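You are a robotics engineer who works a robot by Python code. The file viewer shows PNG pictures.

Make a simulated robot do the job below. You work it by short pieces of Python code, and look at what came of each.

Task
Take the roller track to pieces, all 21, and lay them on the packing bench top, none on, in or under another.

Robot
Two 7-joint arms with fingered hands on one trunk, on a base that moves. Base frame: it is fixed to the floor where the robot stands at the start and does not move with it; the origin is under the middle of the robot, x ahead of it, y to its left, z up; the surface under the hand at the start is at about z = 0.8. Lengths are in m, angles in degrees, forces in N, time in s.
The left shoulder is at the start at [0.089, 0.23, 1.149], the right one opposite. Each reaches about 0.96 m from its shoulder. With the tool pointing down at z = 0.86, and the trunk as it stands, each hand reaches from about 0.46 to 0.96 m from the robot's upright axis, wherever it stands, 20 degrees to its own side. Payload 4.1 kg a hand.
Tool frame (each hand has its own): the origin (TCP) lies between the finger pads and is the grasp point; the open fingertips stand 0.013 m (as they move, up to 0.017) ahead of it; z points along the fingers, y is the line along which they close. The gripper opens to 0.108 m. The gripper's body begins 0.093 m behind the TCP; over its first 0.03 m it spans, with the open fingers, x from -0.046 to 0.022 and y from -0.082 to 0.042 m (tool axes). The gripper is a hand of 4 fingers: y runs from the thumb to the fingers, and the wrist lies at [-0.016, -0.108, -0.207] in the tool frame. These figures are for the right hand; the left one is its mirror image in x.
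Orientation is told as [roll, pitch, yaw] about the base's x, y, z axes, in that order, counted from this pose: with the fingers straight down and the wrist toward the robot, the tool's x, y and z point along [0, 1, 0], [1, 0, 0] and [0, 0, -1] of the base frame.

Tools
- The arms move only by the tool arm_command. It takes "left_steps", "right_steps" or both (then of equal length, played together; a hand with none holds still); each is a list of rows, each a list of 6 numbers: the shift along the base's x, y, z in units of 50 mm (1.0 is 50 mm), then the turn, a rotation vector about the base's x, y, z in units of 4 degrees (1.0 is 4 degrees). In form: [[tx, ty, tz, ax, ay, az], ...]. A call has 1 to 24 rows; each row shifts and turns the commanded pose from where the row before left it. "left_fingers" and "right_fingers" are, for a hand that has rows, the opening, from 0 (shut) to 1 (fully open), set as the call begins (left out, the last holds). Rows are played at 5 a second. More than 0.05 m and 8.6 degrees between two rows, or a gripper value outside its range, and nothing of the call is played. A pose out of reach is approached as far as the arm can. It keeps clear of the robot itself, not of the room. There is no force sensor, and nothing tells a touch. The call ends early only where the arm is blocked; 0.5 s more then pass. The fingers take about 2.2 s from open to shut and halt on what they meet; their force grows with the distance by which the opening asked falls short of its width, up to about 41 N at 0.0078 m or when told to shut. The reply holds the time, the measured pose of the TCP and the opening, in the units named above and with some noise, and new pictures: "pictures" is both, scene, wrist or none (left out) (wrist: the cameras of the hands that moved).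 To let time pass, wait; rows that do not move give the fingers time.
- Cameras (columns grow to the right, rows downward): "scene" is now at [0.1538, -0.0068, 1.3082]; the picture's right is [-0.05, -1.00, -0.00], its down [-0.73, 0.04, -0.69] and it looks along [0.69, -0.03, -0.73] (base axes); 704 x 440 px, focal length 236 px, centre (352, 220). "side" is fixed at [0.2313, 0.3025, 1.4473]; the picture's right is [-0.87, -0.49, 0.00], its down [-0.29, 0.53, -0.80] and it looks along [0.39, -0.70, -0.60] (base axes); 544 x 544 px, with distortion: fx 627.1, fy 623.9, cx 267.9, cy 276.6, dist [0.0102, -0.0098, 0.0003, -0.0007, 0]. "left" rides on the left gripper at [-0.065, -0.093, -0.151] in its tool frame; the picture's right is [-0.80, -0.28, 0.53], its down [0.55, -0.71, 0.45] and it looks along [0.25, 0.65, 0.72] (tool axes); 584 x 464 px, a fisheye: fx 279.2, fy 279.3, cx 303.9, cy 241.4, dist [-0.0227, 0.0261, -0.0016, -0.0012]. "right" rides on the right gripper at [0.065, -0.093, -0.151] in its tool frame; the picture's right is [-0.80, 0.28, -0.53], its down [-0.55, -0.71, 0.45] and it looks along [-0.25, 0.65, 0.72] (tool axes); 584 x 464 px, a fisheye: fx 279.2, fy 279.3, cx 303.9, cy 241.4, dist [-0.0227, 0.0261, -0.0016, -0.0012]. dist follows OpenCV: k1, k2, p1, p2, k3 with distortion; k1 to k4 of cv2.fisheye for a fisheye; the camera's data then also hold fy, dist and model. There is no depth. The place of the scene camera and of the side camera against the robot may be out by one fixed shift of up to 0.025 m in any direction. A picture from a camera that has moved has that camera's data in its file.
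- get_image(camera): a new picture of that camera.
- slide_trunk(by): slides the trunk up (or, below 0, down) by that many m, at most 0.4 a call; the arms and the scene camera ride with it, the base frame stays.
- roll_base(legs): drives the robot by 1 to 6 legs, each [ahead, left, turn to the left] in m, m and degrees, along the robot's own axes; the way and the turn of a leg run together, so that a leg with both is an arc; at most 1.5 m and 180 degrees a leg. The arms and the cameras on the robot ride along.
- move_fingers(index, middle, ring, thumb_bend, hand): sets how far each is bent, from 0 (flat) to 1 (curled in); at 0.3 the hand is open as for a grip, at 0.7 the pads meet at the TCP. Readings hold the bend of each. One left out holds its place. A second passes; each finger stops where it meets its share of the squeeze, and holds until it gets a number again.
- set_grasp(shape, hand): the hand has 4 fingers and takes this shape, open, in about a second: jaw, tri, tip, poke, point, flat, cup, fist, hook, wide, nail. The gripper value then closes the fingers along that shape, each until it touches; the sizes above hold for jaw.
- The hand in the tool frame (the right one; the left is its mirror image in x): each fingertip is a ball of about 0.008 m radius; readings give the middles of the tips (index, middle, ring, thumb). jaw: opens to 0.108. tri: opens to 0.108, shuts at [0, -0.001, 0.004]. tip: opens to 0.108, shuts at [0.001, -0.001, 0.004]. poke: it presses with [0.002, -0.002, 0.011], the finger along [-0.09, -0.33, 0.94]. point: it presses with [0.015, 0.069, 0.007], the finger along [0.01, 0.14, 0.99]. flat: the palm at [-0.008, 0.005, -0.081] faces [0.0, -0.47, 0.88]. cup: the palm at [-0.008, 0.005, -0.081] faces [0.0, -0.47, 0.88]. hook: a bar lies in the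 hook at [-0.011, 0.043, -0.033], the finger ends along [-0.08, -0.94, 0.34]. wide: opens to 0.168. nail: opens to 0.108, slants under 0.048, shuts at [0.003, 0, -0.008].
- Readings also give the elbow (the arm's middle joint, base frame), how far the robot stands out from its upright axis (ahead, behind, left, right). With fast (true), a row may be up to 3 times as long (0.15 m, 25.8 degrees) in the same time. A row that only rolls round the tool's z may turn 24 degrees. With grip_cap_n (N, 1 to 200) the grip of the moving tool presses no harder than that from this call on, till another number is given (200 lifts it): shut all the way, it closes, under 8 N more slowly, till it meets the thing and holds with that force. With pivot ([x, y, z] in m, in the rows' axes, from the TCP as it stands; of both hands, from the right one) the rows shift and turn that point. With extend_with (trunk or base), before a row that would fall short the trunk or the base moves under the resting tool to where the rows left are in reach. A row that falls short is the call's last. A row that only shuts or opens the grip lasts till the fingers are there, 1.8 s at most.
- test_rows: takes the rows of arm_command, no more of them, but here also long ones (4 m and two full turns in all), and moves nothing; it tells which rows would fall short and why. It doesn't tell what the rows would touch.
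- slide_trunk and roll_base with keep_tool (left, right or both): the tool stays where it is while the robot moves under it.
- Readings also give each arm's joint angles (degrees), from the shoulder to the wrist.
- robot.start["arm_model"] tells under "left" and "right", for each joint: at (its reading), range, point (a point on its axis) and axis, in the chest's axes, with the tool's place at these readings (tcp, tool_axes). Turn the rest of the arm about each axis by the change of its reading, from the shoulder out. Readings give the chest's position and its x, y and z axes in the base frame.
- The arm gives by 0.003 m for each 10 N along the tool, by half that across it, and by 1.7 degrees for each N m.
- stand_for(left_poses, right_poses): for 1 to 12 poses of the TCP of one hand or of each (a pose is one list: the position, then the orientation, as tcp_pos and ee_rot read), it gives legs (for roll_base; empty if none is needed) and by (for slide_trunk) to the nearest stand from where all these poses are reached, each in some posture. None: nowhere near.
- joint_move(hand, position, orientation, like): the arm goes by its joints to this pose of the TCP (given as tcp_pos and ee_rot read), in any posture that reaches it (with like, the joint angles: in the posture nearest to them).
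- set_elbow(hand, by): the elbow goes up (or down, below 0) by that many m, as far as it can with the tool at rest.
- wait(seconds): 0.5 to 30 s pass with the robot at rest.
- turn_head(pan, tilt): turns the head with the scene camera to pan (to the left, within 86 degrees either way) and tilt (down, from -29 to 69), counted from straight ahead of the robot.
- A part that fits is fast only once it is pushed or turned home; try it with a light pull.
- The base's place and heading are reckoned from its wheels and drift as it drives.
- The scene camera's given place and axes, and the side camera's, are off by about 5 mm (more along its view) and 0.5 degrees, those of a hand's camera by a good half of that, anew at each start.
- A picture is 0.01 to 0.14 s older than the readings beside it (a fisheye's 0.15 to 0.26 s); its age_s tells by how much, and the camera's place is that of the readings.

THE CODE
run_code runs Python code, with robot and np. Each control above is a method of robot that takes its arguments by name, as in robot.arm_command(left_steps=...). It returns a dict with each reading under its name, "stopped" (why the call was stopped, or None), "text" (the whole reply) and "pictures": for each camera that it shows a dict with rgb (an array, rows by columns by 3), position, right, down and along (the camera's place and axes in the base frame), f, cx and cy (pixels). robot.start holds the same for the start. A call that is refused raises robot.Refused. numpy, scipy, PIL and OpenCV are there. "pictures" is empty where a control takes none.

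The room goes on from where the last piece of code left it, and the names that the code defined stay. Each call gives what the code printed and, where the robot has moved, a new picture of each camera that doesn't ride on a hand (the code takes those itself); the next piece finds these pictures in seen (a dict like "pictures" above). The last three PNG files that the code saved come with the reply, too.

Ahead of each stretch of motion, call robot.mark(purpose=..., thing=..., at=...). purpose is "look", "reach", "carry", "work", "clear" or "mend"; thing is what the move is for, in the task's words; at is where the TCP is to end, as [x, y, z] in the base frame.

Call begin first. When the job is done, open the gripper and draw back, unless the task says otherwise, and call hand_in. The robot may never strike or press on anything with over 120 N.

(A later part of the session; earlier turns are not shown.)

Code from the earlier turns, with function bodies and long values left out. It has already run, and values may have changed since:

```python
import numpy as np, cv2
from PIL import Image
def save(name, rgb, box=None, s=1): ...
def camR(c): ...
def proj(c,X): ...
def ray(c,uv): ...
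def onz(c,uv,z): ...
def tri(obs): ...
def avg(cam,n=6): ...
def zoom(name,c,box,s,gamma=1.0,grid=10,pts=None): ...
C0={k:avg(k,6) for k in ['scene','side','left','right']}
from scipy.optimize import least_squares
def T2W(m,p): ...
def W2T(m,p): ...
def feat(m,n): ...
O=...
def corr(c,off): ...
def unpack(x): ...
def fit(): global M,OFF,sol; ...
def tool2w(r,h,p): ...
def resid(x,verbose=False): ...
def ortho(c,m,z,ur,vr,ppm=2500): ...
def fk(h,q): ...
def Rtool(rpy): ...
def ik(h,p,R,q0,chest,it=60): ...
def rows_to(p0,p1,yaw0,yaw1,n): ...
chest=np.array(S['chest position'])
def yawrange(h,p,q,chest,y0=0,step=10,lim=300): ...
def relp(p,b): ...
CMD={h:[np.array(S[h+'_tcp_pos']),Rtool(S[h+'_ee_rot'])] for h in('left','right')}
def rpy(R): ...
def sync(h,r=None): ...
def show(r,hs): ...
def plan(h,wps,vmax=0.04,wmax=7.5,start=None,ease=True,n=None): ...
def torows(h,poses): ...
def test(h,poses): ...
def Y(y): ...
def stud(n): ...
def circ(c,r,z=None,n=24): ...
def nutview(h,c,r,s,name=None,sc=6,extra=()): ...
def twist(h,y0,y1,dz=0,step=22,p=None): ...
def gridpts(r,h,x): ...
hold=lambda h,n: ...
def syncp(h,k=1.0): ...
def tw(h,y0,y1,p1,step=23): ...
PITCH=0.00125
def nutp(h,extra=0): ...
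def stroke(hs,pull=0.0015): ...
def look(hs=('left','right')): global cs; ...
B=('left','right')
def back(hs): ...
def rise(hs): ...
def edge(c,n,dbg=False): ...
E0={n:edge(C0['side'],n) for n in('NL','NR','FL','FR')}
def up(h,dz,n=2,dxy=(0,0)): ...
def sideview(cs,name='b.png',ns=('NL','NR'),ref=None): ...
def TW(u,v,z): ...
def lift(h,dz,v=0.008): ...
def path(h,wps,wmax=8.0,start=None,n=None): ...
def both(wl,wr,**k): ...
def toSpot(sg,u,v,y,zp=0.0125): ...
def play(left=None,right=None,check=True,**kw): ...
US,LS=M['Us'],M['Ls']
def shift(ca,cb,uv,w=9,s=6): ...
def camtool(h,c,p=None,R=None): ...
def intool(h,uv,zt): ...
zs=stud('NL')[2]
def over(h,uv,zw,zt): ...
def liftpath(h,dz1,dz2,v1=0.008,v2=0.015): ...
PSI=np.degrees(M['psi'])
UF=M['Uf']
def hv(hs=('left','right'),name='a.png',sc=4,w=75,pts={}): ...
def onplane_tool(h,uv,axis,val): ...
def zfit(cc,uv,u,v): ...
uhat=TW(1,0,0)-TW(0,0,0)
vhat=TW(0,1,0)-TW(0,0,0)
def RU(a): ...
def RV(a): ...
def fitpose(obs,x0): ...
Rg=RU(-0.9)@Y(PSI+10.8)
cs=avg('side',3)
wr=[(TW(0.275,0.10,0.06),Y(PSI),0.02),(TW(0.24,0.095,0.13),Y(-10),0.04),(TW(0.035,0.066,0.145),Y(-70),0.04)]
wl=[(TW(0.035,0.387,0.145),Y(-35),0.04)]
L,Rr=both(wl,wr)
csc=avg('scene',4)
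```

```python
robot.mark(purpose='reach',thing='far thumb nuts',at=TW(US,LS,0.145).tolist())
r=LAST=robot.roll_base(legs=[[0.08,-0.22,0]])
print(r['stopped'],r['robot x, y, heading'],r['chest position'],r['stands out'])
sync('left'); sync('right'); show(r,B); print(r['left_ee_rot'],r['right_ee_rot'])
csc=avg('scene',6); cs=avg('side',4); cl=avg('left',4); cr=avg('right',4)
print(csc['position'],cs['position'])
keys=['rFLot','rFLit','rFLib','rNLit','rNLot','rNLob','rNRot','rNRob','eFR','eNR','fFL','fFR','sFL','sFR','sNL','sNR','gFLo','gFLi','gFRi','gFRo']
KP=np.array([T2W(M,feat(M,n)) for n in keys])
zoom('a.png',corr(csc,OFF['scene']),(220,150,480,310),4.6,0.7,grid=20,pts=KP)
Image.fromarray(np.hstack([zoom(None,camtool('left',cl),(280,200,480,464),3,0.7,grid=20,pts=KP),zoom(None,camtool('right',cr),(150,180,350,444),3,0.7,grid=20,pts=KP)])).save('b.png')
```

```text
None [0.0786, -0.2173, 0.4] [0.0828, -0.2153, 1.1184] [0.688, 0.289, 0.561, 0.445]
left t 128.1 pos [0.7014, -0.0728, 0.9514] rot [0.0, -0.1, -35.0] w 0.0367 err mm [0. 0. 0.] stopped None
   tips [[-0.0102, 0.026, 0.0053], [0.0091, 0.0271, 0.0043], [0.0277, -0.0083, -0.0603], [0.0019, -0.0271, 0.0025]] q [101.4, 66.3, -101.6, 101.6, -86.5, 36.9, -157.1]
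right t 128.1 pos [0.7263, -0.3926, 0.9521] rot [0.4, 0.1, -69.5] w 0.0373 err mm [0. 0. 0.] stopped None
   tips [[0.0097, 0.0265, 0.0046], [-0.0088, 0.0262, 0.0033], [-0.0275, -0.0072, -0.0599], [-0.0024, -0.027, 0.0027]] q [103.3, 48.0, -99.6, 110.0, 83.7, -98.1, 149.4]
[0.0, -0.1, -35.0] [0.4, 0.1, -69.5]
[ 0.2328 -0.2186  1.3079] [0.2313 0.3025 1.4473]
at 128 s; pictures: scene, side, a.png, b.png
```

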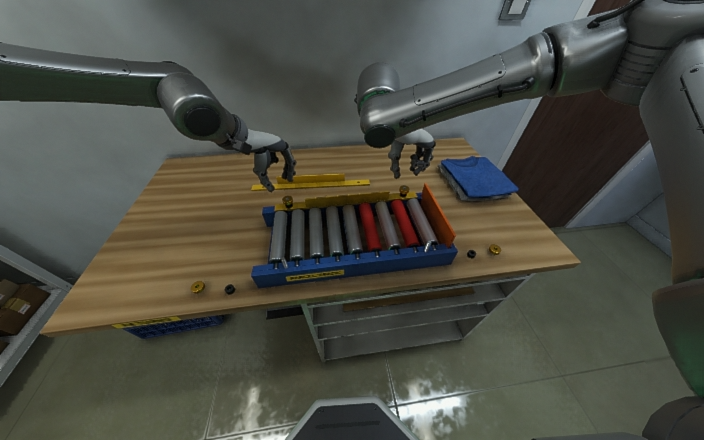

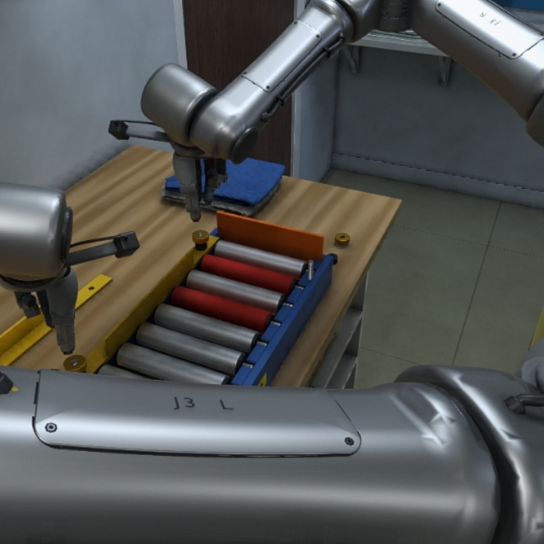

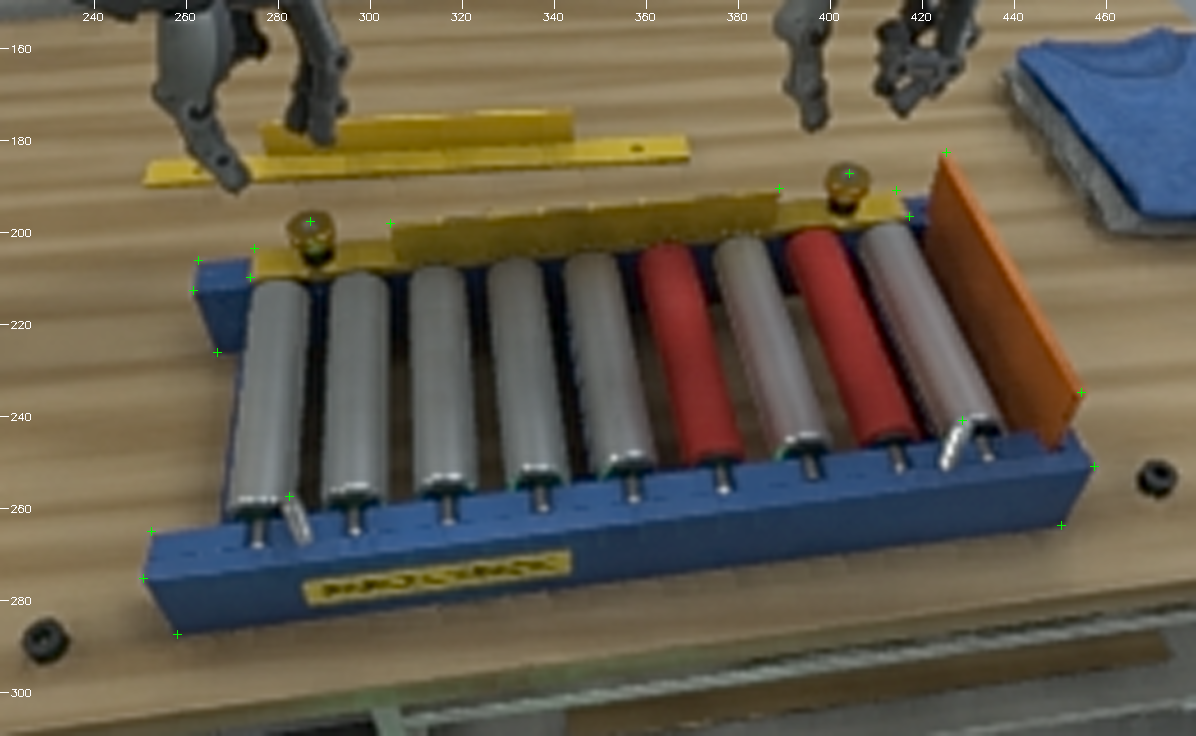

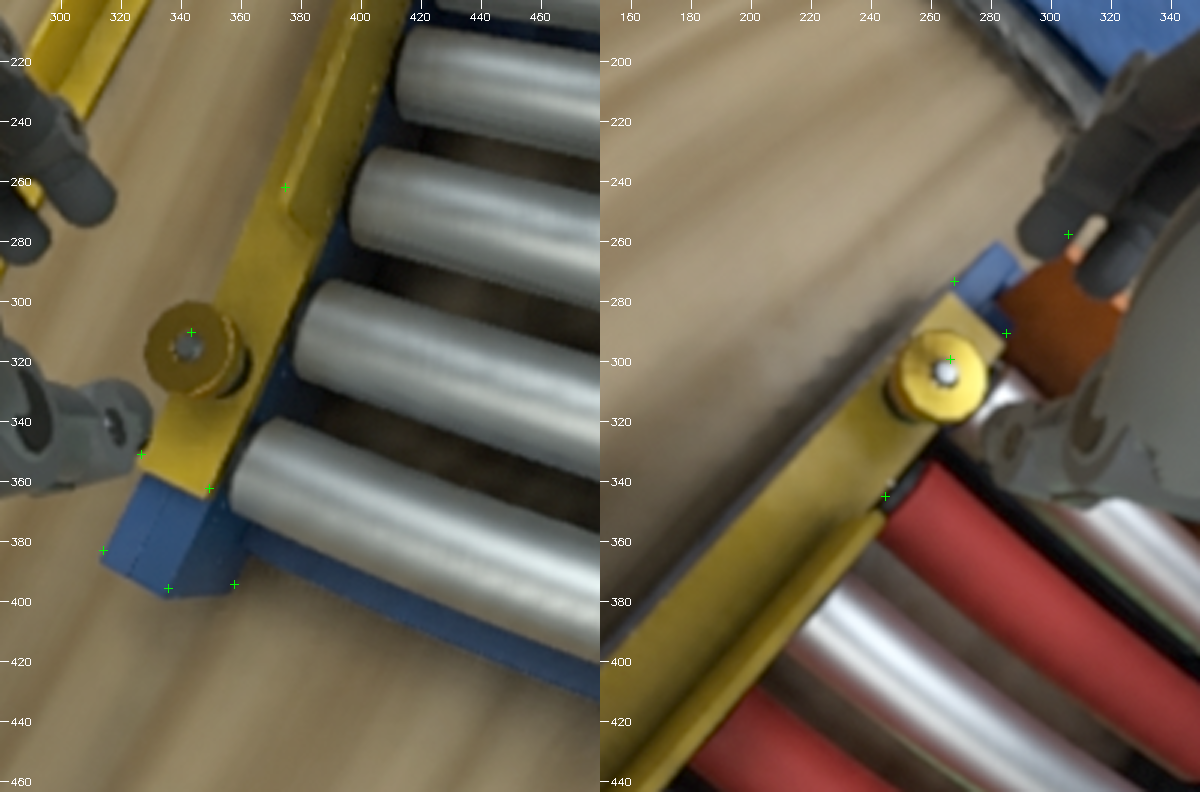

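```python
M0=dict(M)
def refit(obs):
    global PSI,uhat,vhat
    def res(x):
        m=dict(M,cx=x[0],cy=x[1],psi=x[2]); return np.concatenate([(proj(c,T2W(m,feat(m,n)))[0]-uv)*w for c,w,o in obs for n,uv in o.items()])
    s=least_squares(res,[M['cx'],M['cy'],M['psi']],x_scale=0.01)
    print('shift mm',np.round((s.x[:2]-[M['cx'],M['cy']])*1000,1),'deg',np.round(np.degrees(s.x[2]-M['psi']),2),np.round(s.fun,1))
    M.update(cx=s.x[0],cy=s.x[1],psi=s.x[2]); PSI=np.degrees(M['psi']); uhat=TW(1,0,0)-TW(0,0,0); vhat=TW(0,1,0)-TW(0,0,0)
refit([(camtool('left',cl),0.6,{'sFL':(342.2,315.2),'gFLo':(325.8,355.5),'gFLi':(348.5,365.8),'rFLot':(313.2,386.8),'rFLit':(334.8,399.5),'fFL':(375.5,267.2)}),
(camtool('right',cr),0.7,{'sFR':(264.5,303.8),'gFRo':(265.5,276.8),'gFRi':(284.2,294.5),'fFR':(242.8,350.2)}),
(corr(csc,OFF['scene']),1,{'sFL':(287.1,198),'sFR':(404,187.5),'rNLot':(250.8,275.4),'rNRot':(457.1,250.6),'rFLot':(262.1,206.9),'eNR':(454.5,235.6)})])
def stud0(n): return T2W(M0,feat(M0,'s'+n))
print(stud('FL'),stud('FR'))
ZN=0.8908
pl=over('left',(342.2,315.2),zs,ZN); pr=over('right',(264.5,303.8),zs,ZN); print(pl,pr)
pl[:2]=(pl[:2]+stud('FL')[:2])/2; pr[:2]=(pr[:2]+stud('FR')[:2])/2
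L,Rr=both([(pl+[0,0,0.028],Y(-30),0.02),(pl,Y(-30),0.012)],[(pr+[0,0,0.028],Y(-85),0.02),(pr,Y(-85),0.012)])
print(test('left',L+tw('left',-30,260,pl)[:0]+twist('left',-30,260,p=pl)),test('right',Rr+twist('right',-85,205,p=pr)))
robot.mark(purpose='reach',thing='far thumb nuts',at=pl.tolist())
r=play(left=L,right=Rr)
hv(sc=6,w=50,pts={'left':[stud('FL')],'right':[stud('FR')]})
```

```text
shift mm [-1.6  3.2] deg 0.04 [ 0.5 -0.3  0.3 -0.4  0.3  0.3  0.3  0.   0.2 -0.  -0.5 -0.6  0.4 -0.7
  0.7 -0.4 -0.1 -0.6  0.2 -0.8 -1.5  0.2 -0.8  0.2 -1.8  0.7 -0.7  0.9
 -0.7 -0.2 -1.  -0.2]
[ 0.70192003 -0.07723756  0.89504638] [ 0.73068336 -0.39682614  0.89504638]
[ 0.70224075 -0.07652776  0.8908    ] [ 0.73002608 -0.39594936  0.8908    ]
every row is in reach every row is in reach
left t 129.6 pos [0.7015, -0.0785, 0.8902] rot [0.1, 0.4, -30.4] w 0.0367 err mm [-0.6 -1.6 -0.6] stopped None
   tips [[-0.0102, 0.026, 0.0053], [0.0091, 0.0271, 0.0043], [0.0277, -0.0083, -0.0603], [0.0019, -0.0271, 0.0025]] q [98.5, 62.0, -104.1, 102.4, -100.3, 34.7, -140.6]
right t 129.6 pos [0.7313, -0.3984, 0.8891] rot [0.1, 0.1, -84.9] w 0.0373 err mm [ 0.9 -2.  -1.7] stopped None
   tips [[0.0097, 0.0265, 0.0046], [-0.0088, 0.0262, 0.0033], [-0.0275, -0.0072, -0.0599], [-0.0024, -0.027, 0.0027]] q [97.8, 42.7, -100.5, 102.4, 87.5, -99.7, 161.5]
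at 130 s; pictures: scene, side, a.png
```

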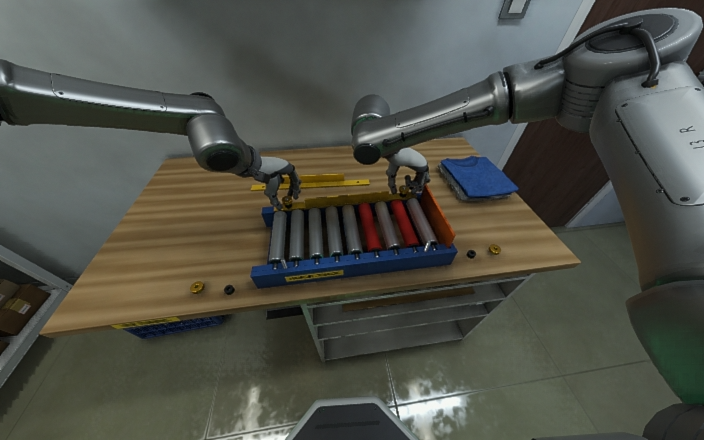

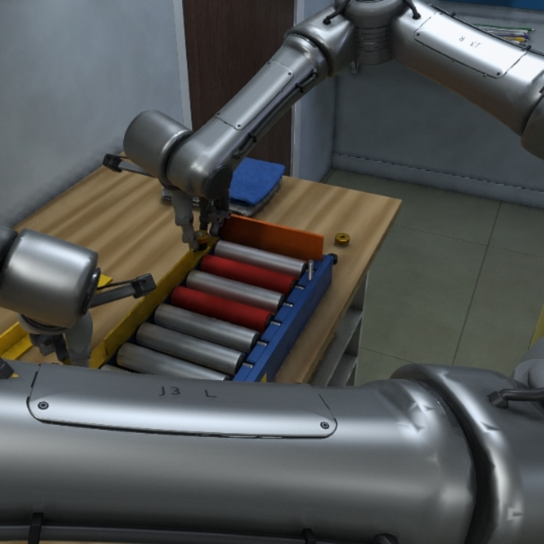

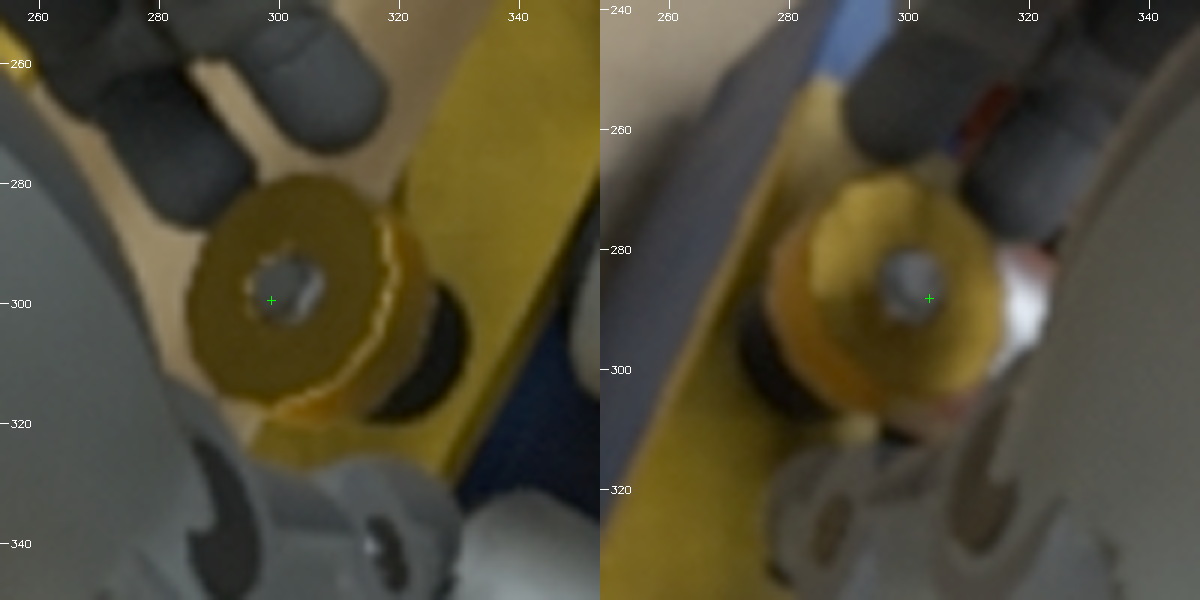

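```python
dl=intool('left',(299.8,296.8),0.8905-zs); dr=intool('right',(301,285.3),0.890-zs); print(np.round(dl*1000,1),np.round(dr*1000,1))
ZN=0.8895
CEN={}
for h,d in(('left',dl),('right',dr)):
    d=d.copy(); d[2]=0; CEN[h]=CMD[h][0]+CMD[h][1]@d; print(h,np.round((CEN[h]-stud('FL' if h=='left' else 'FR'))*1000,1))
JOB={'left':dict(n='FL',y0=-30,y1=265,deg=0,bias=np.zeros(3)),'right':dict(n='FR',y0=-85,y1=210,deg=0,bias=np.zeros(3))}
for h in B:
    CMD[h][0][:2]-=(CEN[h]-stud(JOB[h]['n']))[:2]
    print(h,test(h,[(nutp(h),Y(JOB[h]['y0']))]+twist(h,JOB[h]['y0'],JOB[h]['y1'],p=nutp(h,0.005))))
```

```text
[ 0.2  1.3 -4.5] [ 1.6 -0.  -5. ]
left [ 1.4 -0.2 -4.2]
right [ 1.3  0.6 -4.2]
left every row is in reach
right every row is in reach
at 130 s; pictures: scene, side
```

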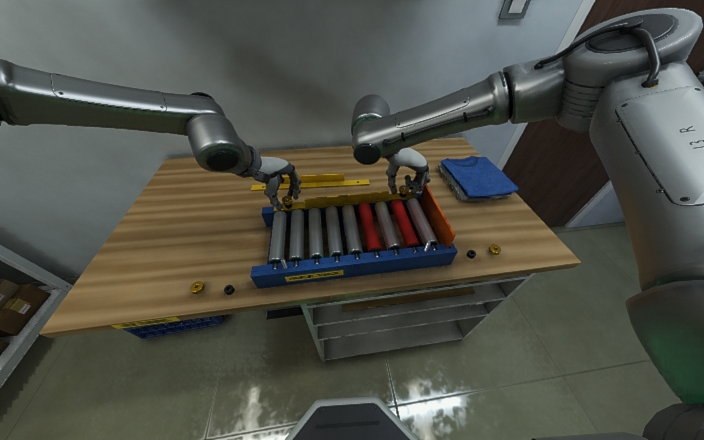

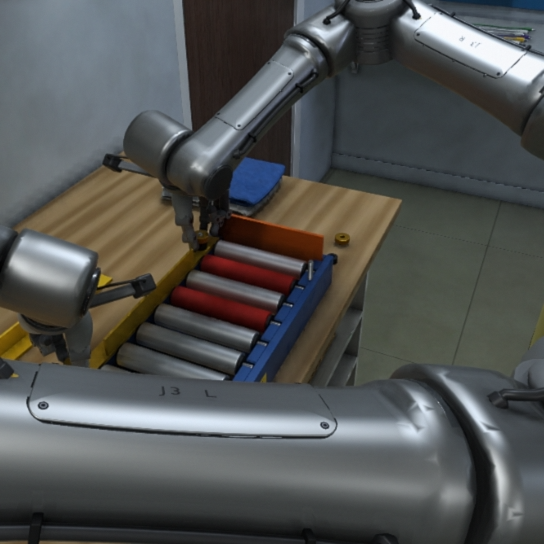

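```python
def back(hs,gain=0.4):
    a={}
    for h in hs:
        j=JOB[h]; old=CMD[h][0].copy(); e=np.array(LAST[h+'_tcp_pos'])-old
        CMD[h][0]=old+gain*e
        a[h]=hold(h,1)+tw(h,j['y1'],j['y0'],nutp(h)+j['bias']); a[h[0]+'f']=0.33
    r=play(quiet=True,**a)
    for h in hs: print(h,'back: off stud mm',np.round((np.array(r[h+'_tcp_pos'])-nutp(h))*1000,1),'t',r['clock'],'q',r[h+'_joint angles'])
    return r
def look2(name='a.png'):
    hv(sc=6,w=50,pts={h:[stud(JOB[h]['n'])] for h in B},name=name)
robot.mark(purpose='work',thing='far thumb nuts',at=nutp('left').tolist())
stroke(B,pull=0.0); look2()
print(LAST['left_joint angles'],LAST['right_joint angles'])
cs=avg('side',4)
for n in['rNRob','rFRot','rNRot']: print('side',n,shift(C0['side'],cs,O['side'][n]))
```

```text
left turned 295 off stud mm [ 0.9 -1.4  0.4] w 0.0213 t 134.6 tips [[-0.0093, 0.0174, 0.004], [0.0102, 0.0181, 0.004]] [0.0016, -0.018, 0.0031]
right turned 295 off stud mm [ 2.  -0.2 -0.5] w 0.0186 t 134.6 tips [[0.0097, 0.0183, 0.0049], [-0.009, 0.0143, 0.0037]] [0.0001, -0.0175, 0.0032]
[90.9, 57.3, -105.9, 82.5, -31.7, 50.6, 98.8] [93.0, 35.5, -91.0, 71.7, 117.4, -110.9, -156.8]
side rNRob ([0.12, 0.25], 0.99)
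side rFRot ([-2.5, -6.0], 0.65)
side rNRot ([4.0, -0.88], 0.8)
at 135 s; pictures: scene, side, a.png
```

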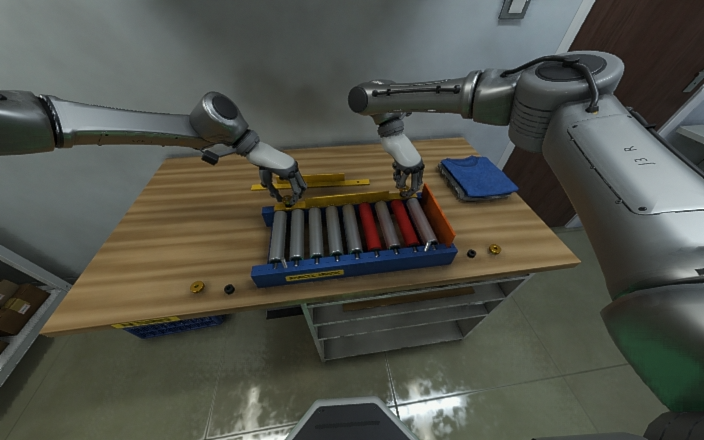

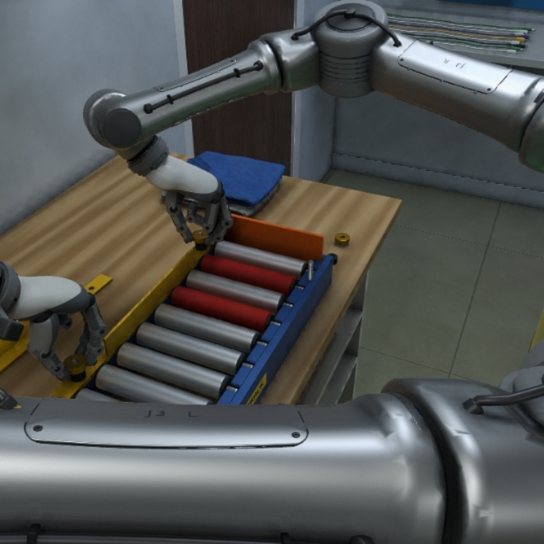

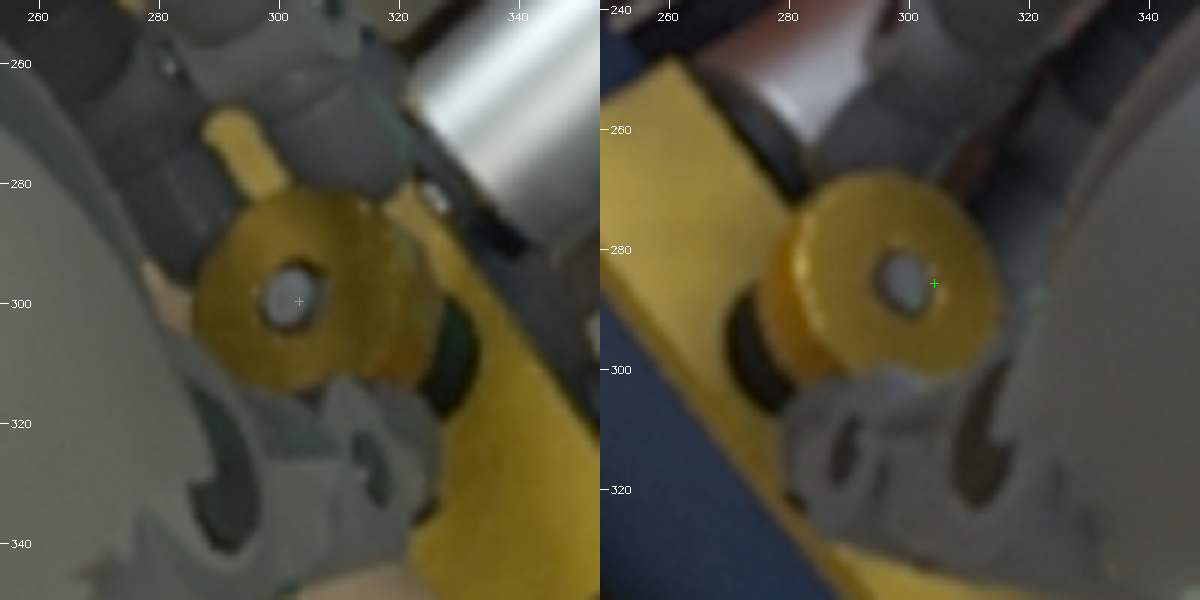

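```python
M['cx']+=0.0011; M['cy']-=0.0013
for h in B: CMD[h][0]=CMD[h][0]+np.array([0.0011,-0.0013,0])
def edge0(c,n):
    global M
    Mk=M; M=M0
    try: return edge(c,n)
    finally: M=Mk
def rise(hs):
    c=avg('side',5); out={h:(round(edge0(c,JOB[h]['n'])-E0[JOB[h]['n']],1),round(JOB[h]['deg']/360*PITCH*1000,1)) for h in hs}; print('   rise seen/expected',out); return out
def sideview(cs,name='b.png',ns=('FL','FR'),ref=None):
    ims=[]
    for n in ns:
        u,v=proj(corr(cs,OFF['side']),stud0(n))[0].round().astype(int)
        for c in (ref or C0['side'],cs): ims.append(zoom(None,c,(u-16,v-26,u+16,v+26),9,0.7,grid=5))
    Image.fromarray(np.hstack(ims)).save(name)
for k in range(3):
    back(B); stroke(B,pull=0.0005); rise(B)
look2(); cs=avg('side',5); sideview(cs)
```

```text
left back: off stud mm [0.8 0.2 0.7] t 140.1 q [105.5, 59.9, -114.3, 101.9, -97.8, 28.4, -138.4]
right back: off stud mm [ 1.  -0.1 -0.5] t 140.1 q [98.8, 42.2, -102.2, 101.8, 88.1, -98.3, 161.3]
left turned 590 off stud mm [2.6 0.1 1.5] w 0.0206 t 145.2 tips [[-0.009, 0.0185, 0.0036], [0.0102, 0.0149, 0.004]] [0.0009, -0.0188, 0.0027]
right turned 590 off stud mm [ 2.8 -0.8 -1.1] w 0.0211 t 145.2 tips [[0.0097, 0.0184, 0.0046], [-0.0102, 0.0171, 0.0036]] [0.0004, -0.0171, 0.0014]
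   rise seen/expected {'left': (2.2, 2.0), 'right': (2.5, 2.0)}
left back: off stud mm [-0.   1.5 -1.3] t 151.3 q [105.8, 59.9, -114.9, 102.3, -98.6, 27.7, -137.4]
right back: off stud mm [ 1.2 -1.6 -0.9] t 151.3 q [99.0, 42.4, -102.2, 102.1, 88.3, -98.3, 161.2]
left turned 885 off stud mm [ 1.1  0.2 -0.7] w 0.0187 t 156.6 tips [[-0.0091, 0.018, 0.0044], [0.0098, 0.0187, 0.0038]] [-0.0002, -0.0174, 0.0022]
right turned 885 off stud mm [ 0.7 -1.3 -0.9] w 0.0194 t 156.6 tips [[0.0105, 0.0168, 0.0043], [-0.009, 0.016, 0.0048]] [-0.0015, -0.0193, 0.0029]
   rise seen/expected {'left': (3.3, 3.1), 'right': (2.7, 3.1)}
Traceback (most recent call last):
  File "code59", line 18, in <module>
    back(B); stroke(B,pull=0.0005); rise(B)
    ~~~~^^^
  File "code58", line 8, in back
    r=play(quiet=True,**a)
  File "code32", line 10, in play
    if not t.startswith('every row'): raise RuntimeError('not played: '+t)
                                      ^^^^^^^^^^^^^^^^^^^^^^^^^^^^^^^^^^^^
RuntimeError: not played: right hand would fall short: row 10, 11, 12, 13, 14, 15 (row 10: joint 3, 5 at its end (1 is at the shoulder); short by 0.001 m and 21.0 degrees; another posture of the arm reaches the last pose; with extend_with the robot looks for a place from which the rows are in reach)
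at 157 s; pictures: scene, side
```

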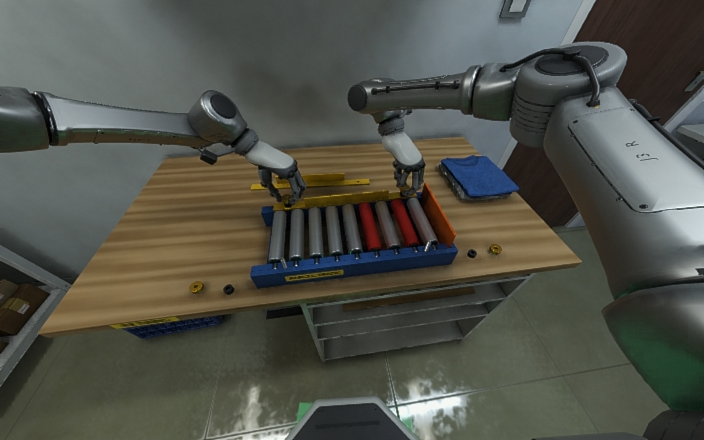

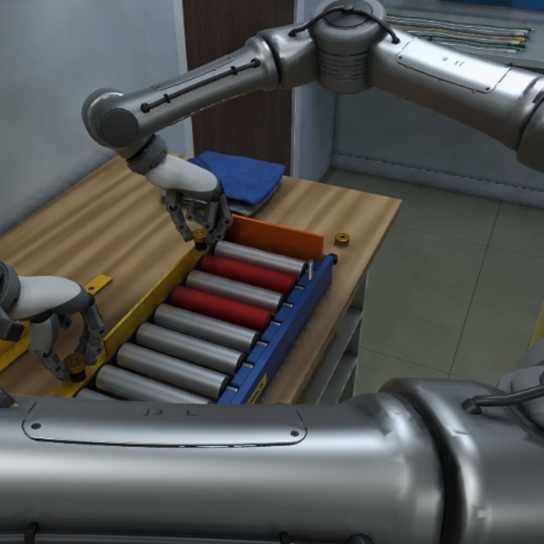

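```python
print(LAST['right_joint angles'],LAST['right_elbow'],LAST['left_joint angles'])
for st in(23,20,17,14):
    print(st,test('right',hold('right',1)+tw('right',210,-85,nutp('right'),step=st))[:140])
q=np.array(LAST['right_joint angles']); b=LAST['robot x, y, heading']
for y in range(210,-90,-20):
    q,e=ik('right',relp(nutp('right'),b),Y(y-b[2]),q,chest,30); print(y,np.round(q).astype(int),round(e,4),np.round(fk('right',q)[2][3]+chest,2))
```

```text
[94.5, 35.4, -93.3, 71.3, 119.3, -110.3, -157.5] [0.5445, -0.5229, 1.1909] [91.7, 57.8, -106.7, 83.4, -31.6, 49.9, 98.6]
23 right hand would fall short: row 10, 11, 12, 13, 14, 15 (row 10: joint 3, 5 at its end (1 is at the shoulder); short by 0.001 m and 21.0 deg
20 right hand would fall short: row 11, 12, 13, 14, 15, 16, 17 (row 11: joint 3, 5 at its end (1 is at the shoulder); short by 0.002 m and 15.0
17 right hand would fall short: row 13, 14, 15, 16, 17, 18, 19, 20 (row 13: joint 3, 5 at its end (1 is at the shoulder); short by 0.002 m and 
14 right hand would fall short: row 15, 16, 17, 18, 19, 20, 21, 22, 23, 24 (row 15: joint 3, 5 at its end (1 is at the shoulder); short by 0.00
210 [  93   35  -93   70  118 -110 -158] 0.0 [ 0.47 -0.31  1.19]
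190 [  91   35  -88   64  124 -110 -142] 0.0 [ 0.46 -0.32  1.18]
170 [  88   38  -82   63  128 -106 -125] 0.0 [ 0.46 -0.34  1.16]
150 [  84   43  -75   67  128 -100 -107] 0.0 [ 0.45 -0.37  1.15]
130 [ 79  48 -68  74 126 -90 -88] 0.0 [ 0.43 -0.41  1.13]
110 [ 73  53 -63  84 121 -78 -68] 0.0 [ 0.41 -0.45  1.12]
90 [ 69  58 -61  94 113 -66 -46] 0.0 [ 0.38 -0.48  1.11]
70 [ 68  63 -63 104  99 -54 -19] 0.0 [ 0.36 -0.51  1.12]
50 [ 67  65 -67 113  78 -50  14] 0.0 [ 0.35 -0.52  1.12]
30 [ 64  64 -67 117  58 -57  45] 0.0 [ 0.35 -0.52  1.1 ]
10 [ 64  61 -68 120  47 -70  69] 0.0 [ 0.36 -0.51  1.09]
-10 [ 68  58 -72 120  44 -83  90] 0.0 [ 0.38 -0.48  1.1 ]
-30 [ 75  54 -79 118  49 -94 111] 0.0 [ 0.41 -0.45  1.12]
-50 [ 84  50 -88 114  61 -99 132] 0.0 [ 0.43 -0.42  1.16]
-70 [ 94  46 -97 107  76 -99 150] 0.0 [ 0.44 -0.38  1.21]
at 157 s; pictures: scene, side
```

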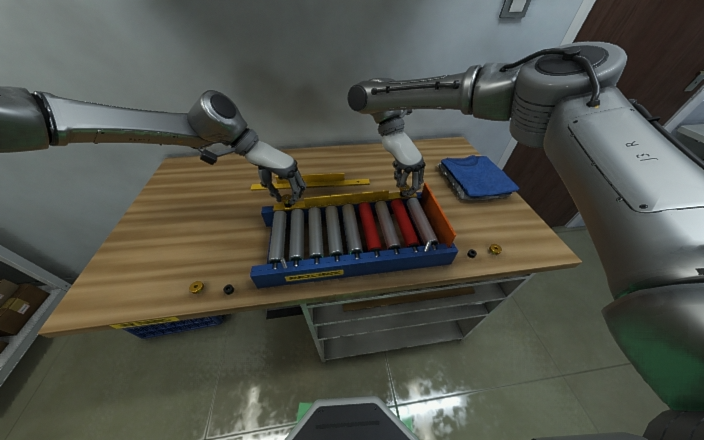

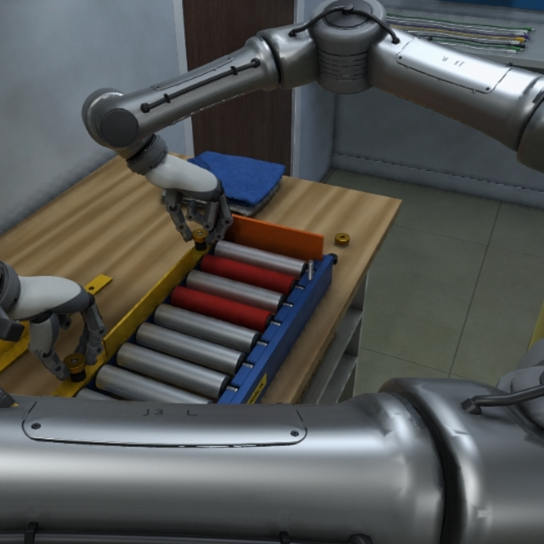

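```python
r=play(left=hold('left',1)+tw('left',265,175,nutp('left')),right=hold('right',1)+tw('right',210,120,nutp('right')),lf=0.33,rf=0.33)
print(r['right_elbow'],test('right',tw('right',120,-85,nutp('right'))))
r=LAST=robot.set_elbow(hand='right',by=-0.09)
show(r,['right']); print(r['right_elbow'])
print(test('right',tw('right',120,-85,nutp('right'))))
```

```text
left t 159.3 pos [0.7017, -0.0795, 0.8922] rot [0.1, 0.2, 175.0] w 0.0351 err mm [-1.3 -1.  -1.2] stopped None
   tips [[-0.0097, 0.0248, 0.0039], [0.009, 0.0264, 0.0037], [0.0271, -0.0075, -0.0596], [0.0021, -0.026, 0.0033]] q [94.0, 34.2, -106.5, 53.5, -47.1, 103.8, 25.1]
right t 159.3 pos [0.7334, -0.3999, 0.8936] rot [0.1, 0.0, 119.7] w 0.0355 err mm [ 1.6 -1.8  0.2] stopped None
   tips [[0.0088, 0.0253, 0.0045], [-0.0085, 0.0234, 0.0042], [-0.0276, -0.0078, -0.0597], [-0.0013, -0.0261, 0.0031]] q [91.2, 52.1, -91.5, 77.2, 141.9, -73.6, -88.3]
[0.5064, -0.6309, 1.2064] every row is in reach
right t 160.7 pos [0.7333, -0.3986, 0.8949] rot [-0.1, -0.2, 119.7] w 0.0367 err mm [ 1.5 -0.5  1.5] stopped None
   tips [[0.0088, 0.0253, 0.0045], [-0.0102, 0.0262, 0.0042], [-0.0276, -0.0078, -0.0597], [-0.0013, -0.0261, 0.0031]] q [72.6, 50.2, -58.9, 80.3, 120.2, -86.7, -75.4]
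[0.4954, -0.6496, 1.1102]
every row is in reach
at 161 s; pictures: scene, side
```

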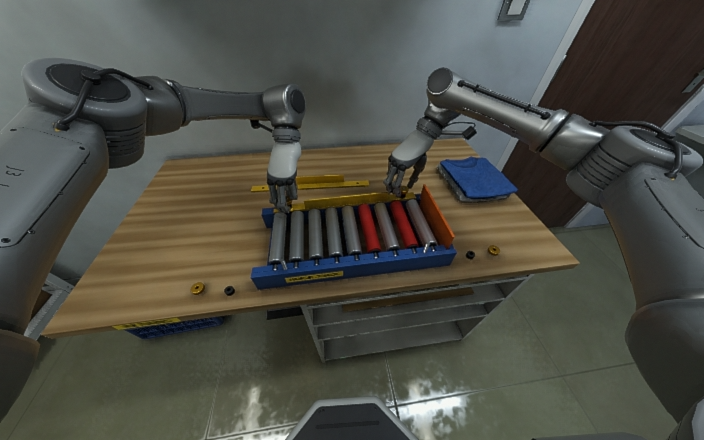

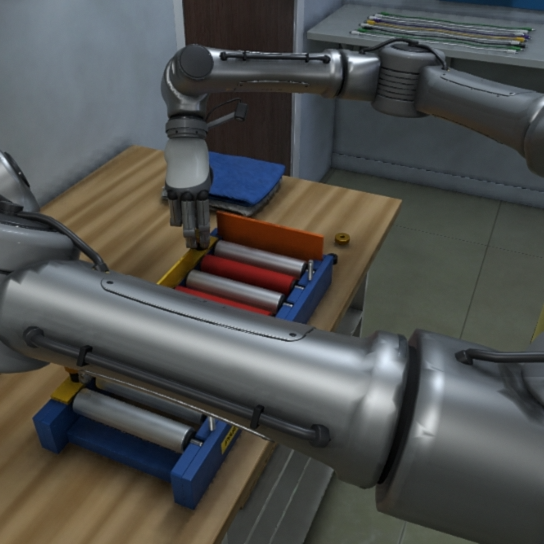

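```python
syncp('left',0.4); syncp('right',0.4)
r=play(left=tw('left',175,-30,nutp('left')),right=tw('right',120,-85,nutp('right')))
stroke(B,pull=0.0005); rise(B)
print(LAST['right_joint angles'])
back(B); stroke(B,pull=0.001); rise(B)
look2(); cs=avg('side',5); sideview(cs)
```

```text
left t 163.2 pos [0.7031, -0.0785, 0.8927] rot [0.3, 0.2, -30.4] w 0.0351 err mm [ 0.1  0.  -0.7] stopped None
   tips [[-0.0097, 0.0248, 0.0039], [0.009, 0.0264, 0.0037], [0.0271, -0.0075, -0.0596], [0.0021, -0.026, 0.0033]] q [107.0, 59.7, -115.5, 102.3, -97.1, 28.0, -138.6]
right t 163.2 pos [0.7314, -0.3992, 0.8924] rot [0.0, 0.1, -85.0] w 0.0362 err mm [-0.4 -1.1 -1. ] stopped None
   tips [[0.0088, 0.0253, 0.0045], [-0.009, 0.0257, 0.0043], [-0.0276, -0.0078, -0.0597], [-0.0013, -0.0261, 0.0031]] q [87.0, 43.1, -85.0, 101.9, 79.9, -112.2, 159.7]
left turned 1180 off stud mm [0.4 0.3 0. ] w 0.0195 t 167.8 tips [[-0.0096, 0.0171, 0.0044], [0.0098, 0.0165, 0.0038]] [0.0004, -0.0174, 0.0033]
right turned 1180 off stud mm [ 1.7 -0.3 -0.6] w 0.0204 t 167.8 tips [[0.01, 0.0173, 0.0037], [-0.0091, 0.0162, 0.0043]] [-0.001, -0.0191, 0.0026]
   rise seen/expected {'left': (3.3, 4.1), 'right': (3.2, 4.1)}
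[93.7, 35.9, -91.8, 72.3, 118.3, -110.4, -156.6]
Traceback (most recent call last):
  File "code62", line 6, in <module>
    back(B); stroke(B,pull=0.001); rise(B)
    ~~~~^^^
  File "code58", line 8, in back
    r=play(quiet=True,**a)
  File "code32", line 10, in play
    if not t.startswith('every row'): raise RuntimeError('not played: '+t)
                                      ^^^^^^^^^^^^^^^^^^^^^^^^^^^^^^^^^^^^
RuntimeError: not played: right hand would fall short: row 10, 11, 12, 13, 14, 15 (row 10: joint 3, 5 at its end (1 is at the shoulder); short by 0.001 m and 22.0 degrees; another posture of the arm reaches the last pose; with extend_with the robot looks for a place from which the rows are in reach)
at 168 s; pictures: scene, side
```

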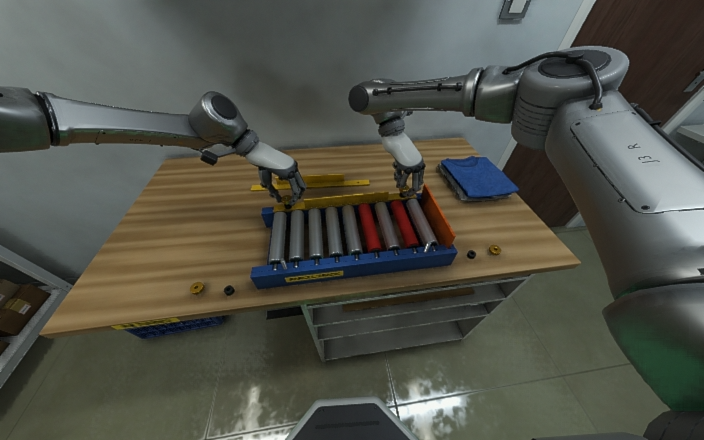

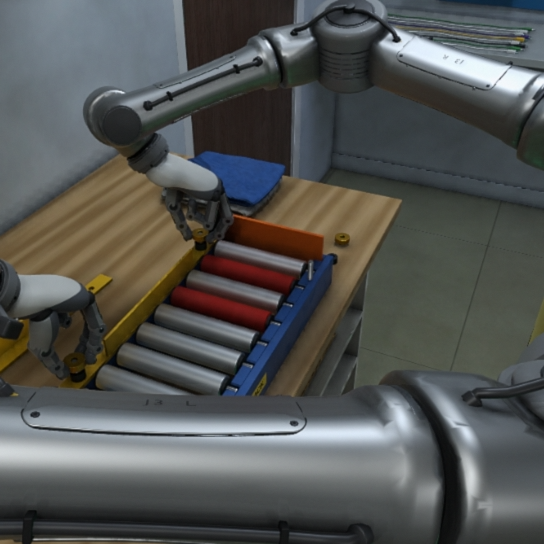

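```python
look2(); cs=avg('side',6); sideview(cs)
```

```text
at 168 s; pictures: a.png, b.png
```

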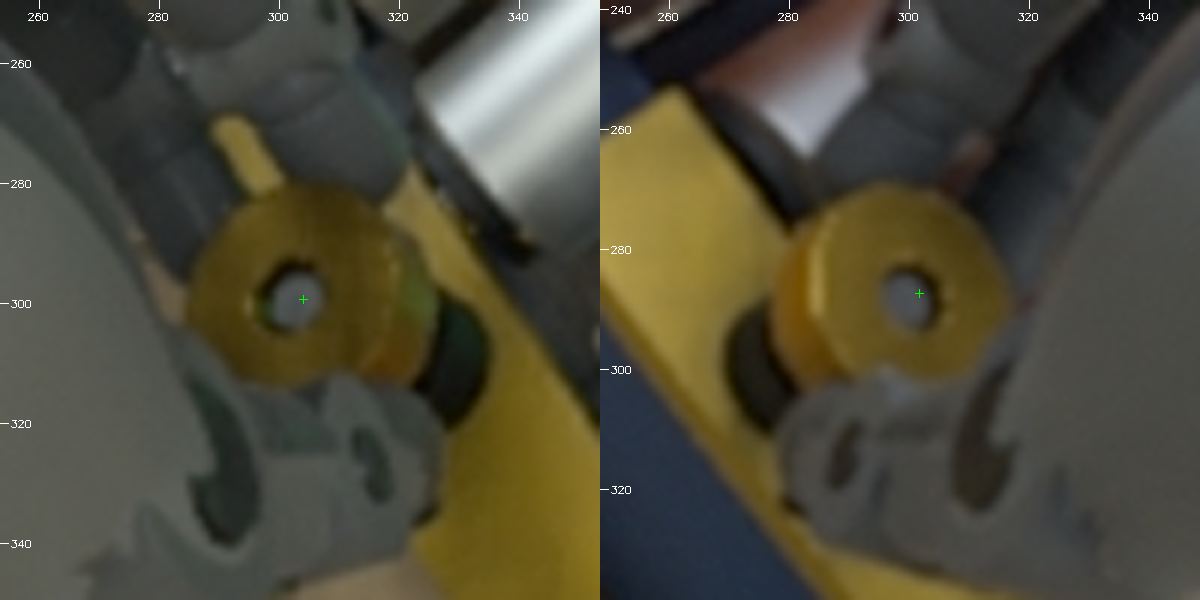

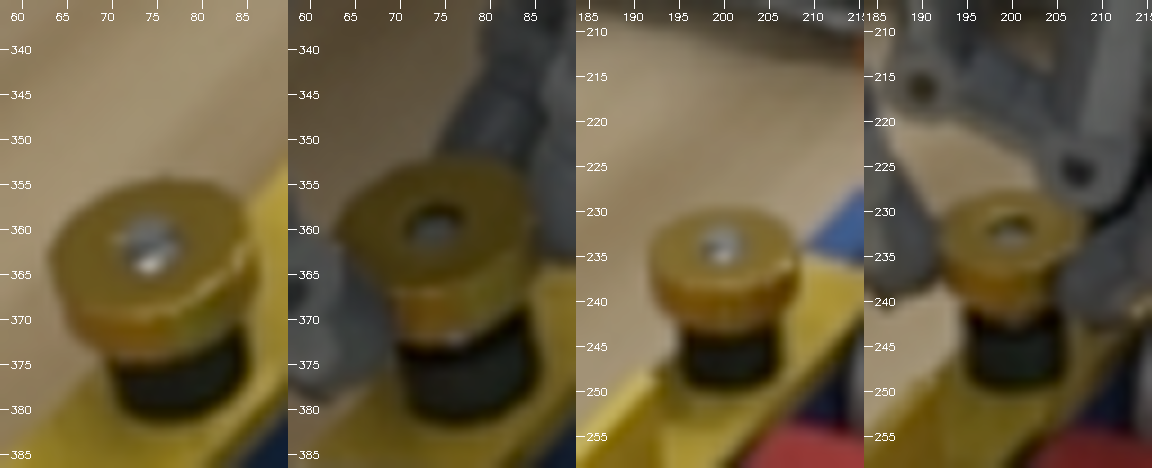

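```python
def back2():
    syncp('left',0.3); syncp('right',0.3)
    play(left=hold('left',1)+tw('left',265,175,nutp('left')),right=hold('right',1)+tw('right',210,120,nutp('right')),lf=0.33,rf=0.33,quiet=True)
    global LAST
    if not test('right',tw('right',120,-85,nutp('right'))).startswith('every'):
        print('lower elbow'); LAST=robot.set_elbow(hand='right',by=-0.06)
    syncp('left',0.3); syncp('right',0.3)
    r=play(left=tw('left',175,-30,nutp('left')),right=tw('right',120,-85,nutp('right')),quiet=True)
    for h in B: print(h,'back: off stud mm',np.round((np.array(r[h+'_tcp_pos'])-nutp(h))*1000,1),'t',r['clock'],'q',r[h+'_joint angles'])
back2(); stroke(B,pull=0.001); o=rise(B)
cs_prev=avg('side',5)
if all(a-b<0.9 for a,b in o.values()):
    back2(); stroke(B,pull=0.002); rise(B)
look2(); cs=avg('side',5); sideview(cs,ref=cs_prev)
```

```text
left back: off stud mm [-0.7  0.  -0.4] t 173.6 q [107.3, 59.6, -116.3, 102.1, -96.3, 27.5, -139.3]
right back: off stud mm [-1.5  1.1 -0.5] t 173.6 q [95.9, 42.9, -97.1, 102.4, 86.3, -102.8, 161.6]
left turned 1475 off stud mm [-0.   1.   0.5] w 0.0228 t 178.4 tips [[-0.01, 0.0175, 0.0037], [0.0105, 0.0178, 0.0026]] [0.0005, -0.0171, 0.0026]
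right turned 1475 off stud mm [0.3 1.2 1.3] w 0.0181 t 178.4 tips [[0.0088, 0.0187, 0.0037], [-0.0089, 0.0157, 0.0035]] [0.0006, -0.0183, 0.003]
   rise seen/expected {'left': (3.5, 5.1), 'right': (3.3, 5.1)}
left back: off stud mm [-1.6 -0.1  1.1] t 185.7 q [107.8, 59.6, -117.1, 102.1, -95.5, 26.7, -139.3]
right back: off stud mm [-0.4  0.7  0.6] t 185.7 q [96.2, 42.9, -97.7, 102.3, 86.5, -102.4, 161.6]
left turned 1770 off stud mm [ 0.2 -1.   2.1] w 0.0211 t 190.1 tips [[-0.009, 0.0175, 0.0046], [0.0098, 0.017, 0.0037]] [0.001, -0.0184, 0.0032]
right turned 1770 off stud mm [-0.2 -0.1  0.4] w 0.0215 t 190.1 tips [[0.0093, 0.0172, 0.004], [-0.0103, 0.0156, 0.0046]] [-0.0011, -0.0184, 0.0029]
   rise seen/expected {'left': (3.4, 6.1), 'right': (2.4, 6.1)}
at 190 s; pictures: scene, side, a.png, b.png
```

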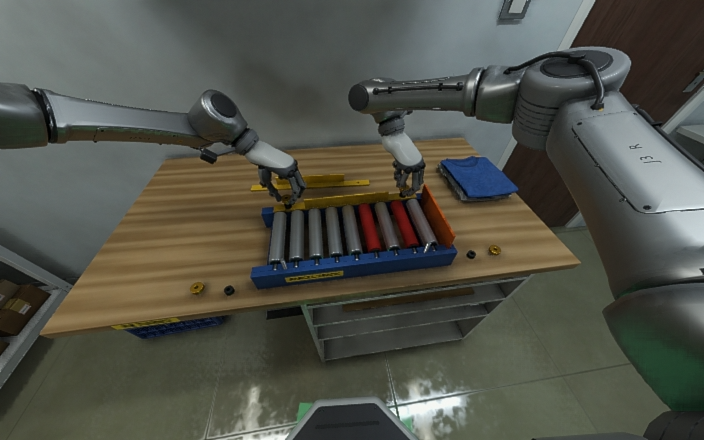

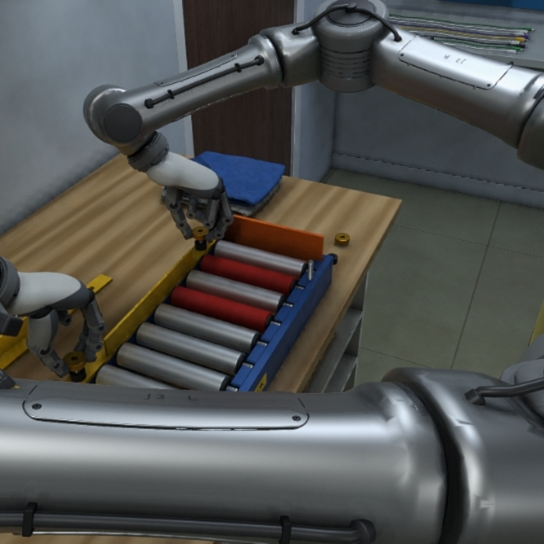

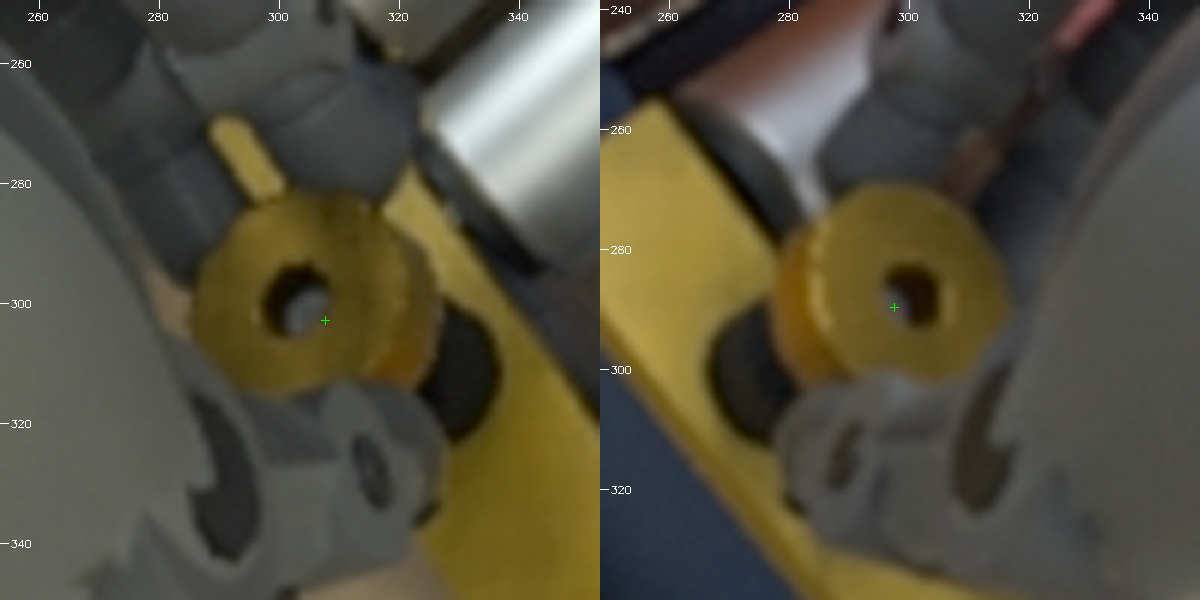

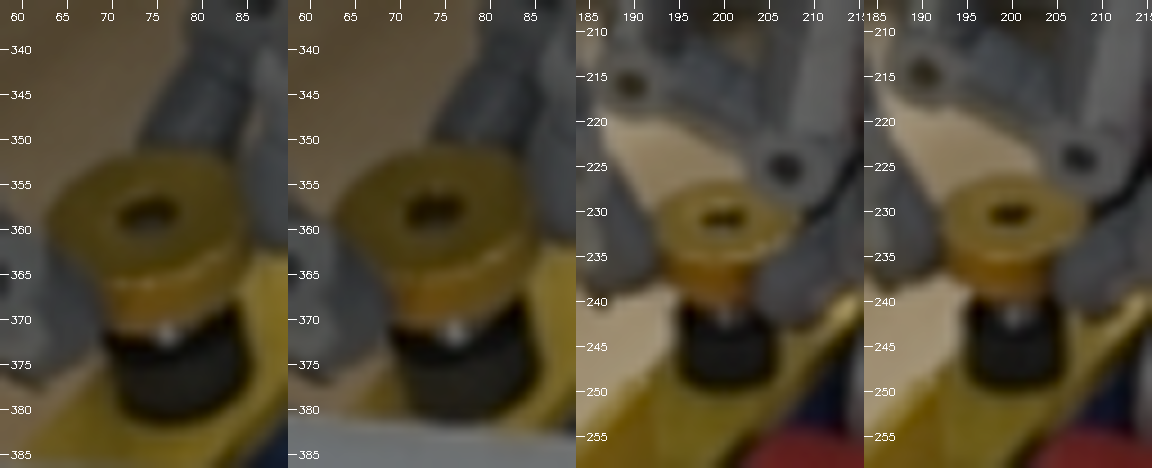

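```python
cs_prev=cs
L=tw('left',265,280,CMD['left'][0]+[0,0,0.0025],step=8); Rr=tw('right',210,218,CMD['right'][0]+[0,0,0.0025],step=4)
r=play(left=L,right=Rr)
look2(); cs=avg('side',5); sideview(cs,ref=cs_prev)
```

```text
left t 191.2 pos [0.7036, -0.0775, 0.9007] rot [-0.3, -0.1, -80.0] w 0.0212 err mm [ 0.6  1.  -0.2] stopped None
   tips [[-0.009, 0.0175, 0.0046], [0.0098, 0.017, 0.0037], [0.0272, -0.0042, -0.0713], [-0.0002, -0.0177, 0.0027]] q [96.1, 60.8, -112.4, 90.2, -31.2, 37.7, 111.5]
right t 191.2 pos [0.7314, -0.3994, 0.8993] rot [0.1, 0.0, -142.3] w 0.0215 err mm [-0.4 -1.3 -1.6] stopped None
   tips [[0.0094, 0.0169, 0.0034], [-0.0103, 0.0156, 0.0046], [-0.0271, -0.0038, -0.0713], [-0.001, -0.0178, 0.0023]] q [95.0, 36.1, -92.8, 75.4, 115.5, -110.9, -161.5]
at 191 s; pictures: scene, side, a.png, b.png
```

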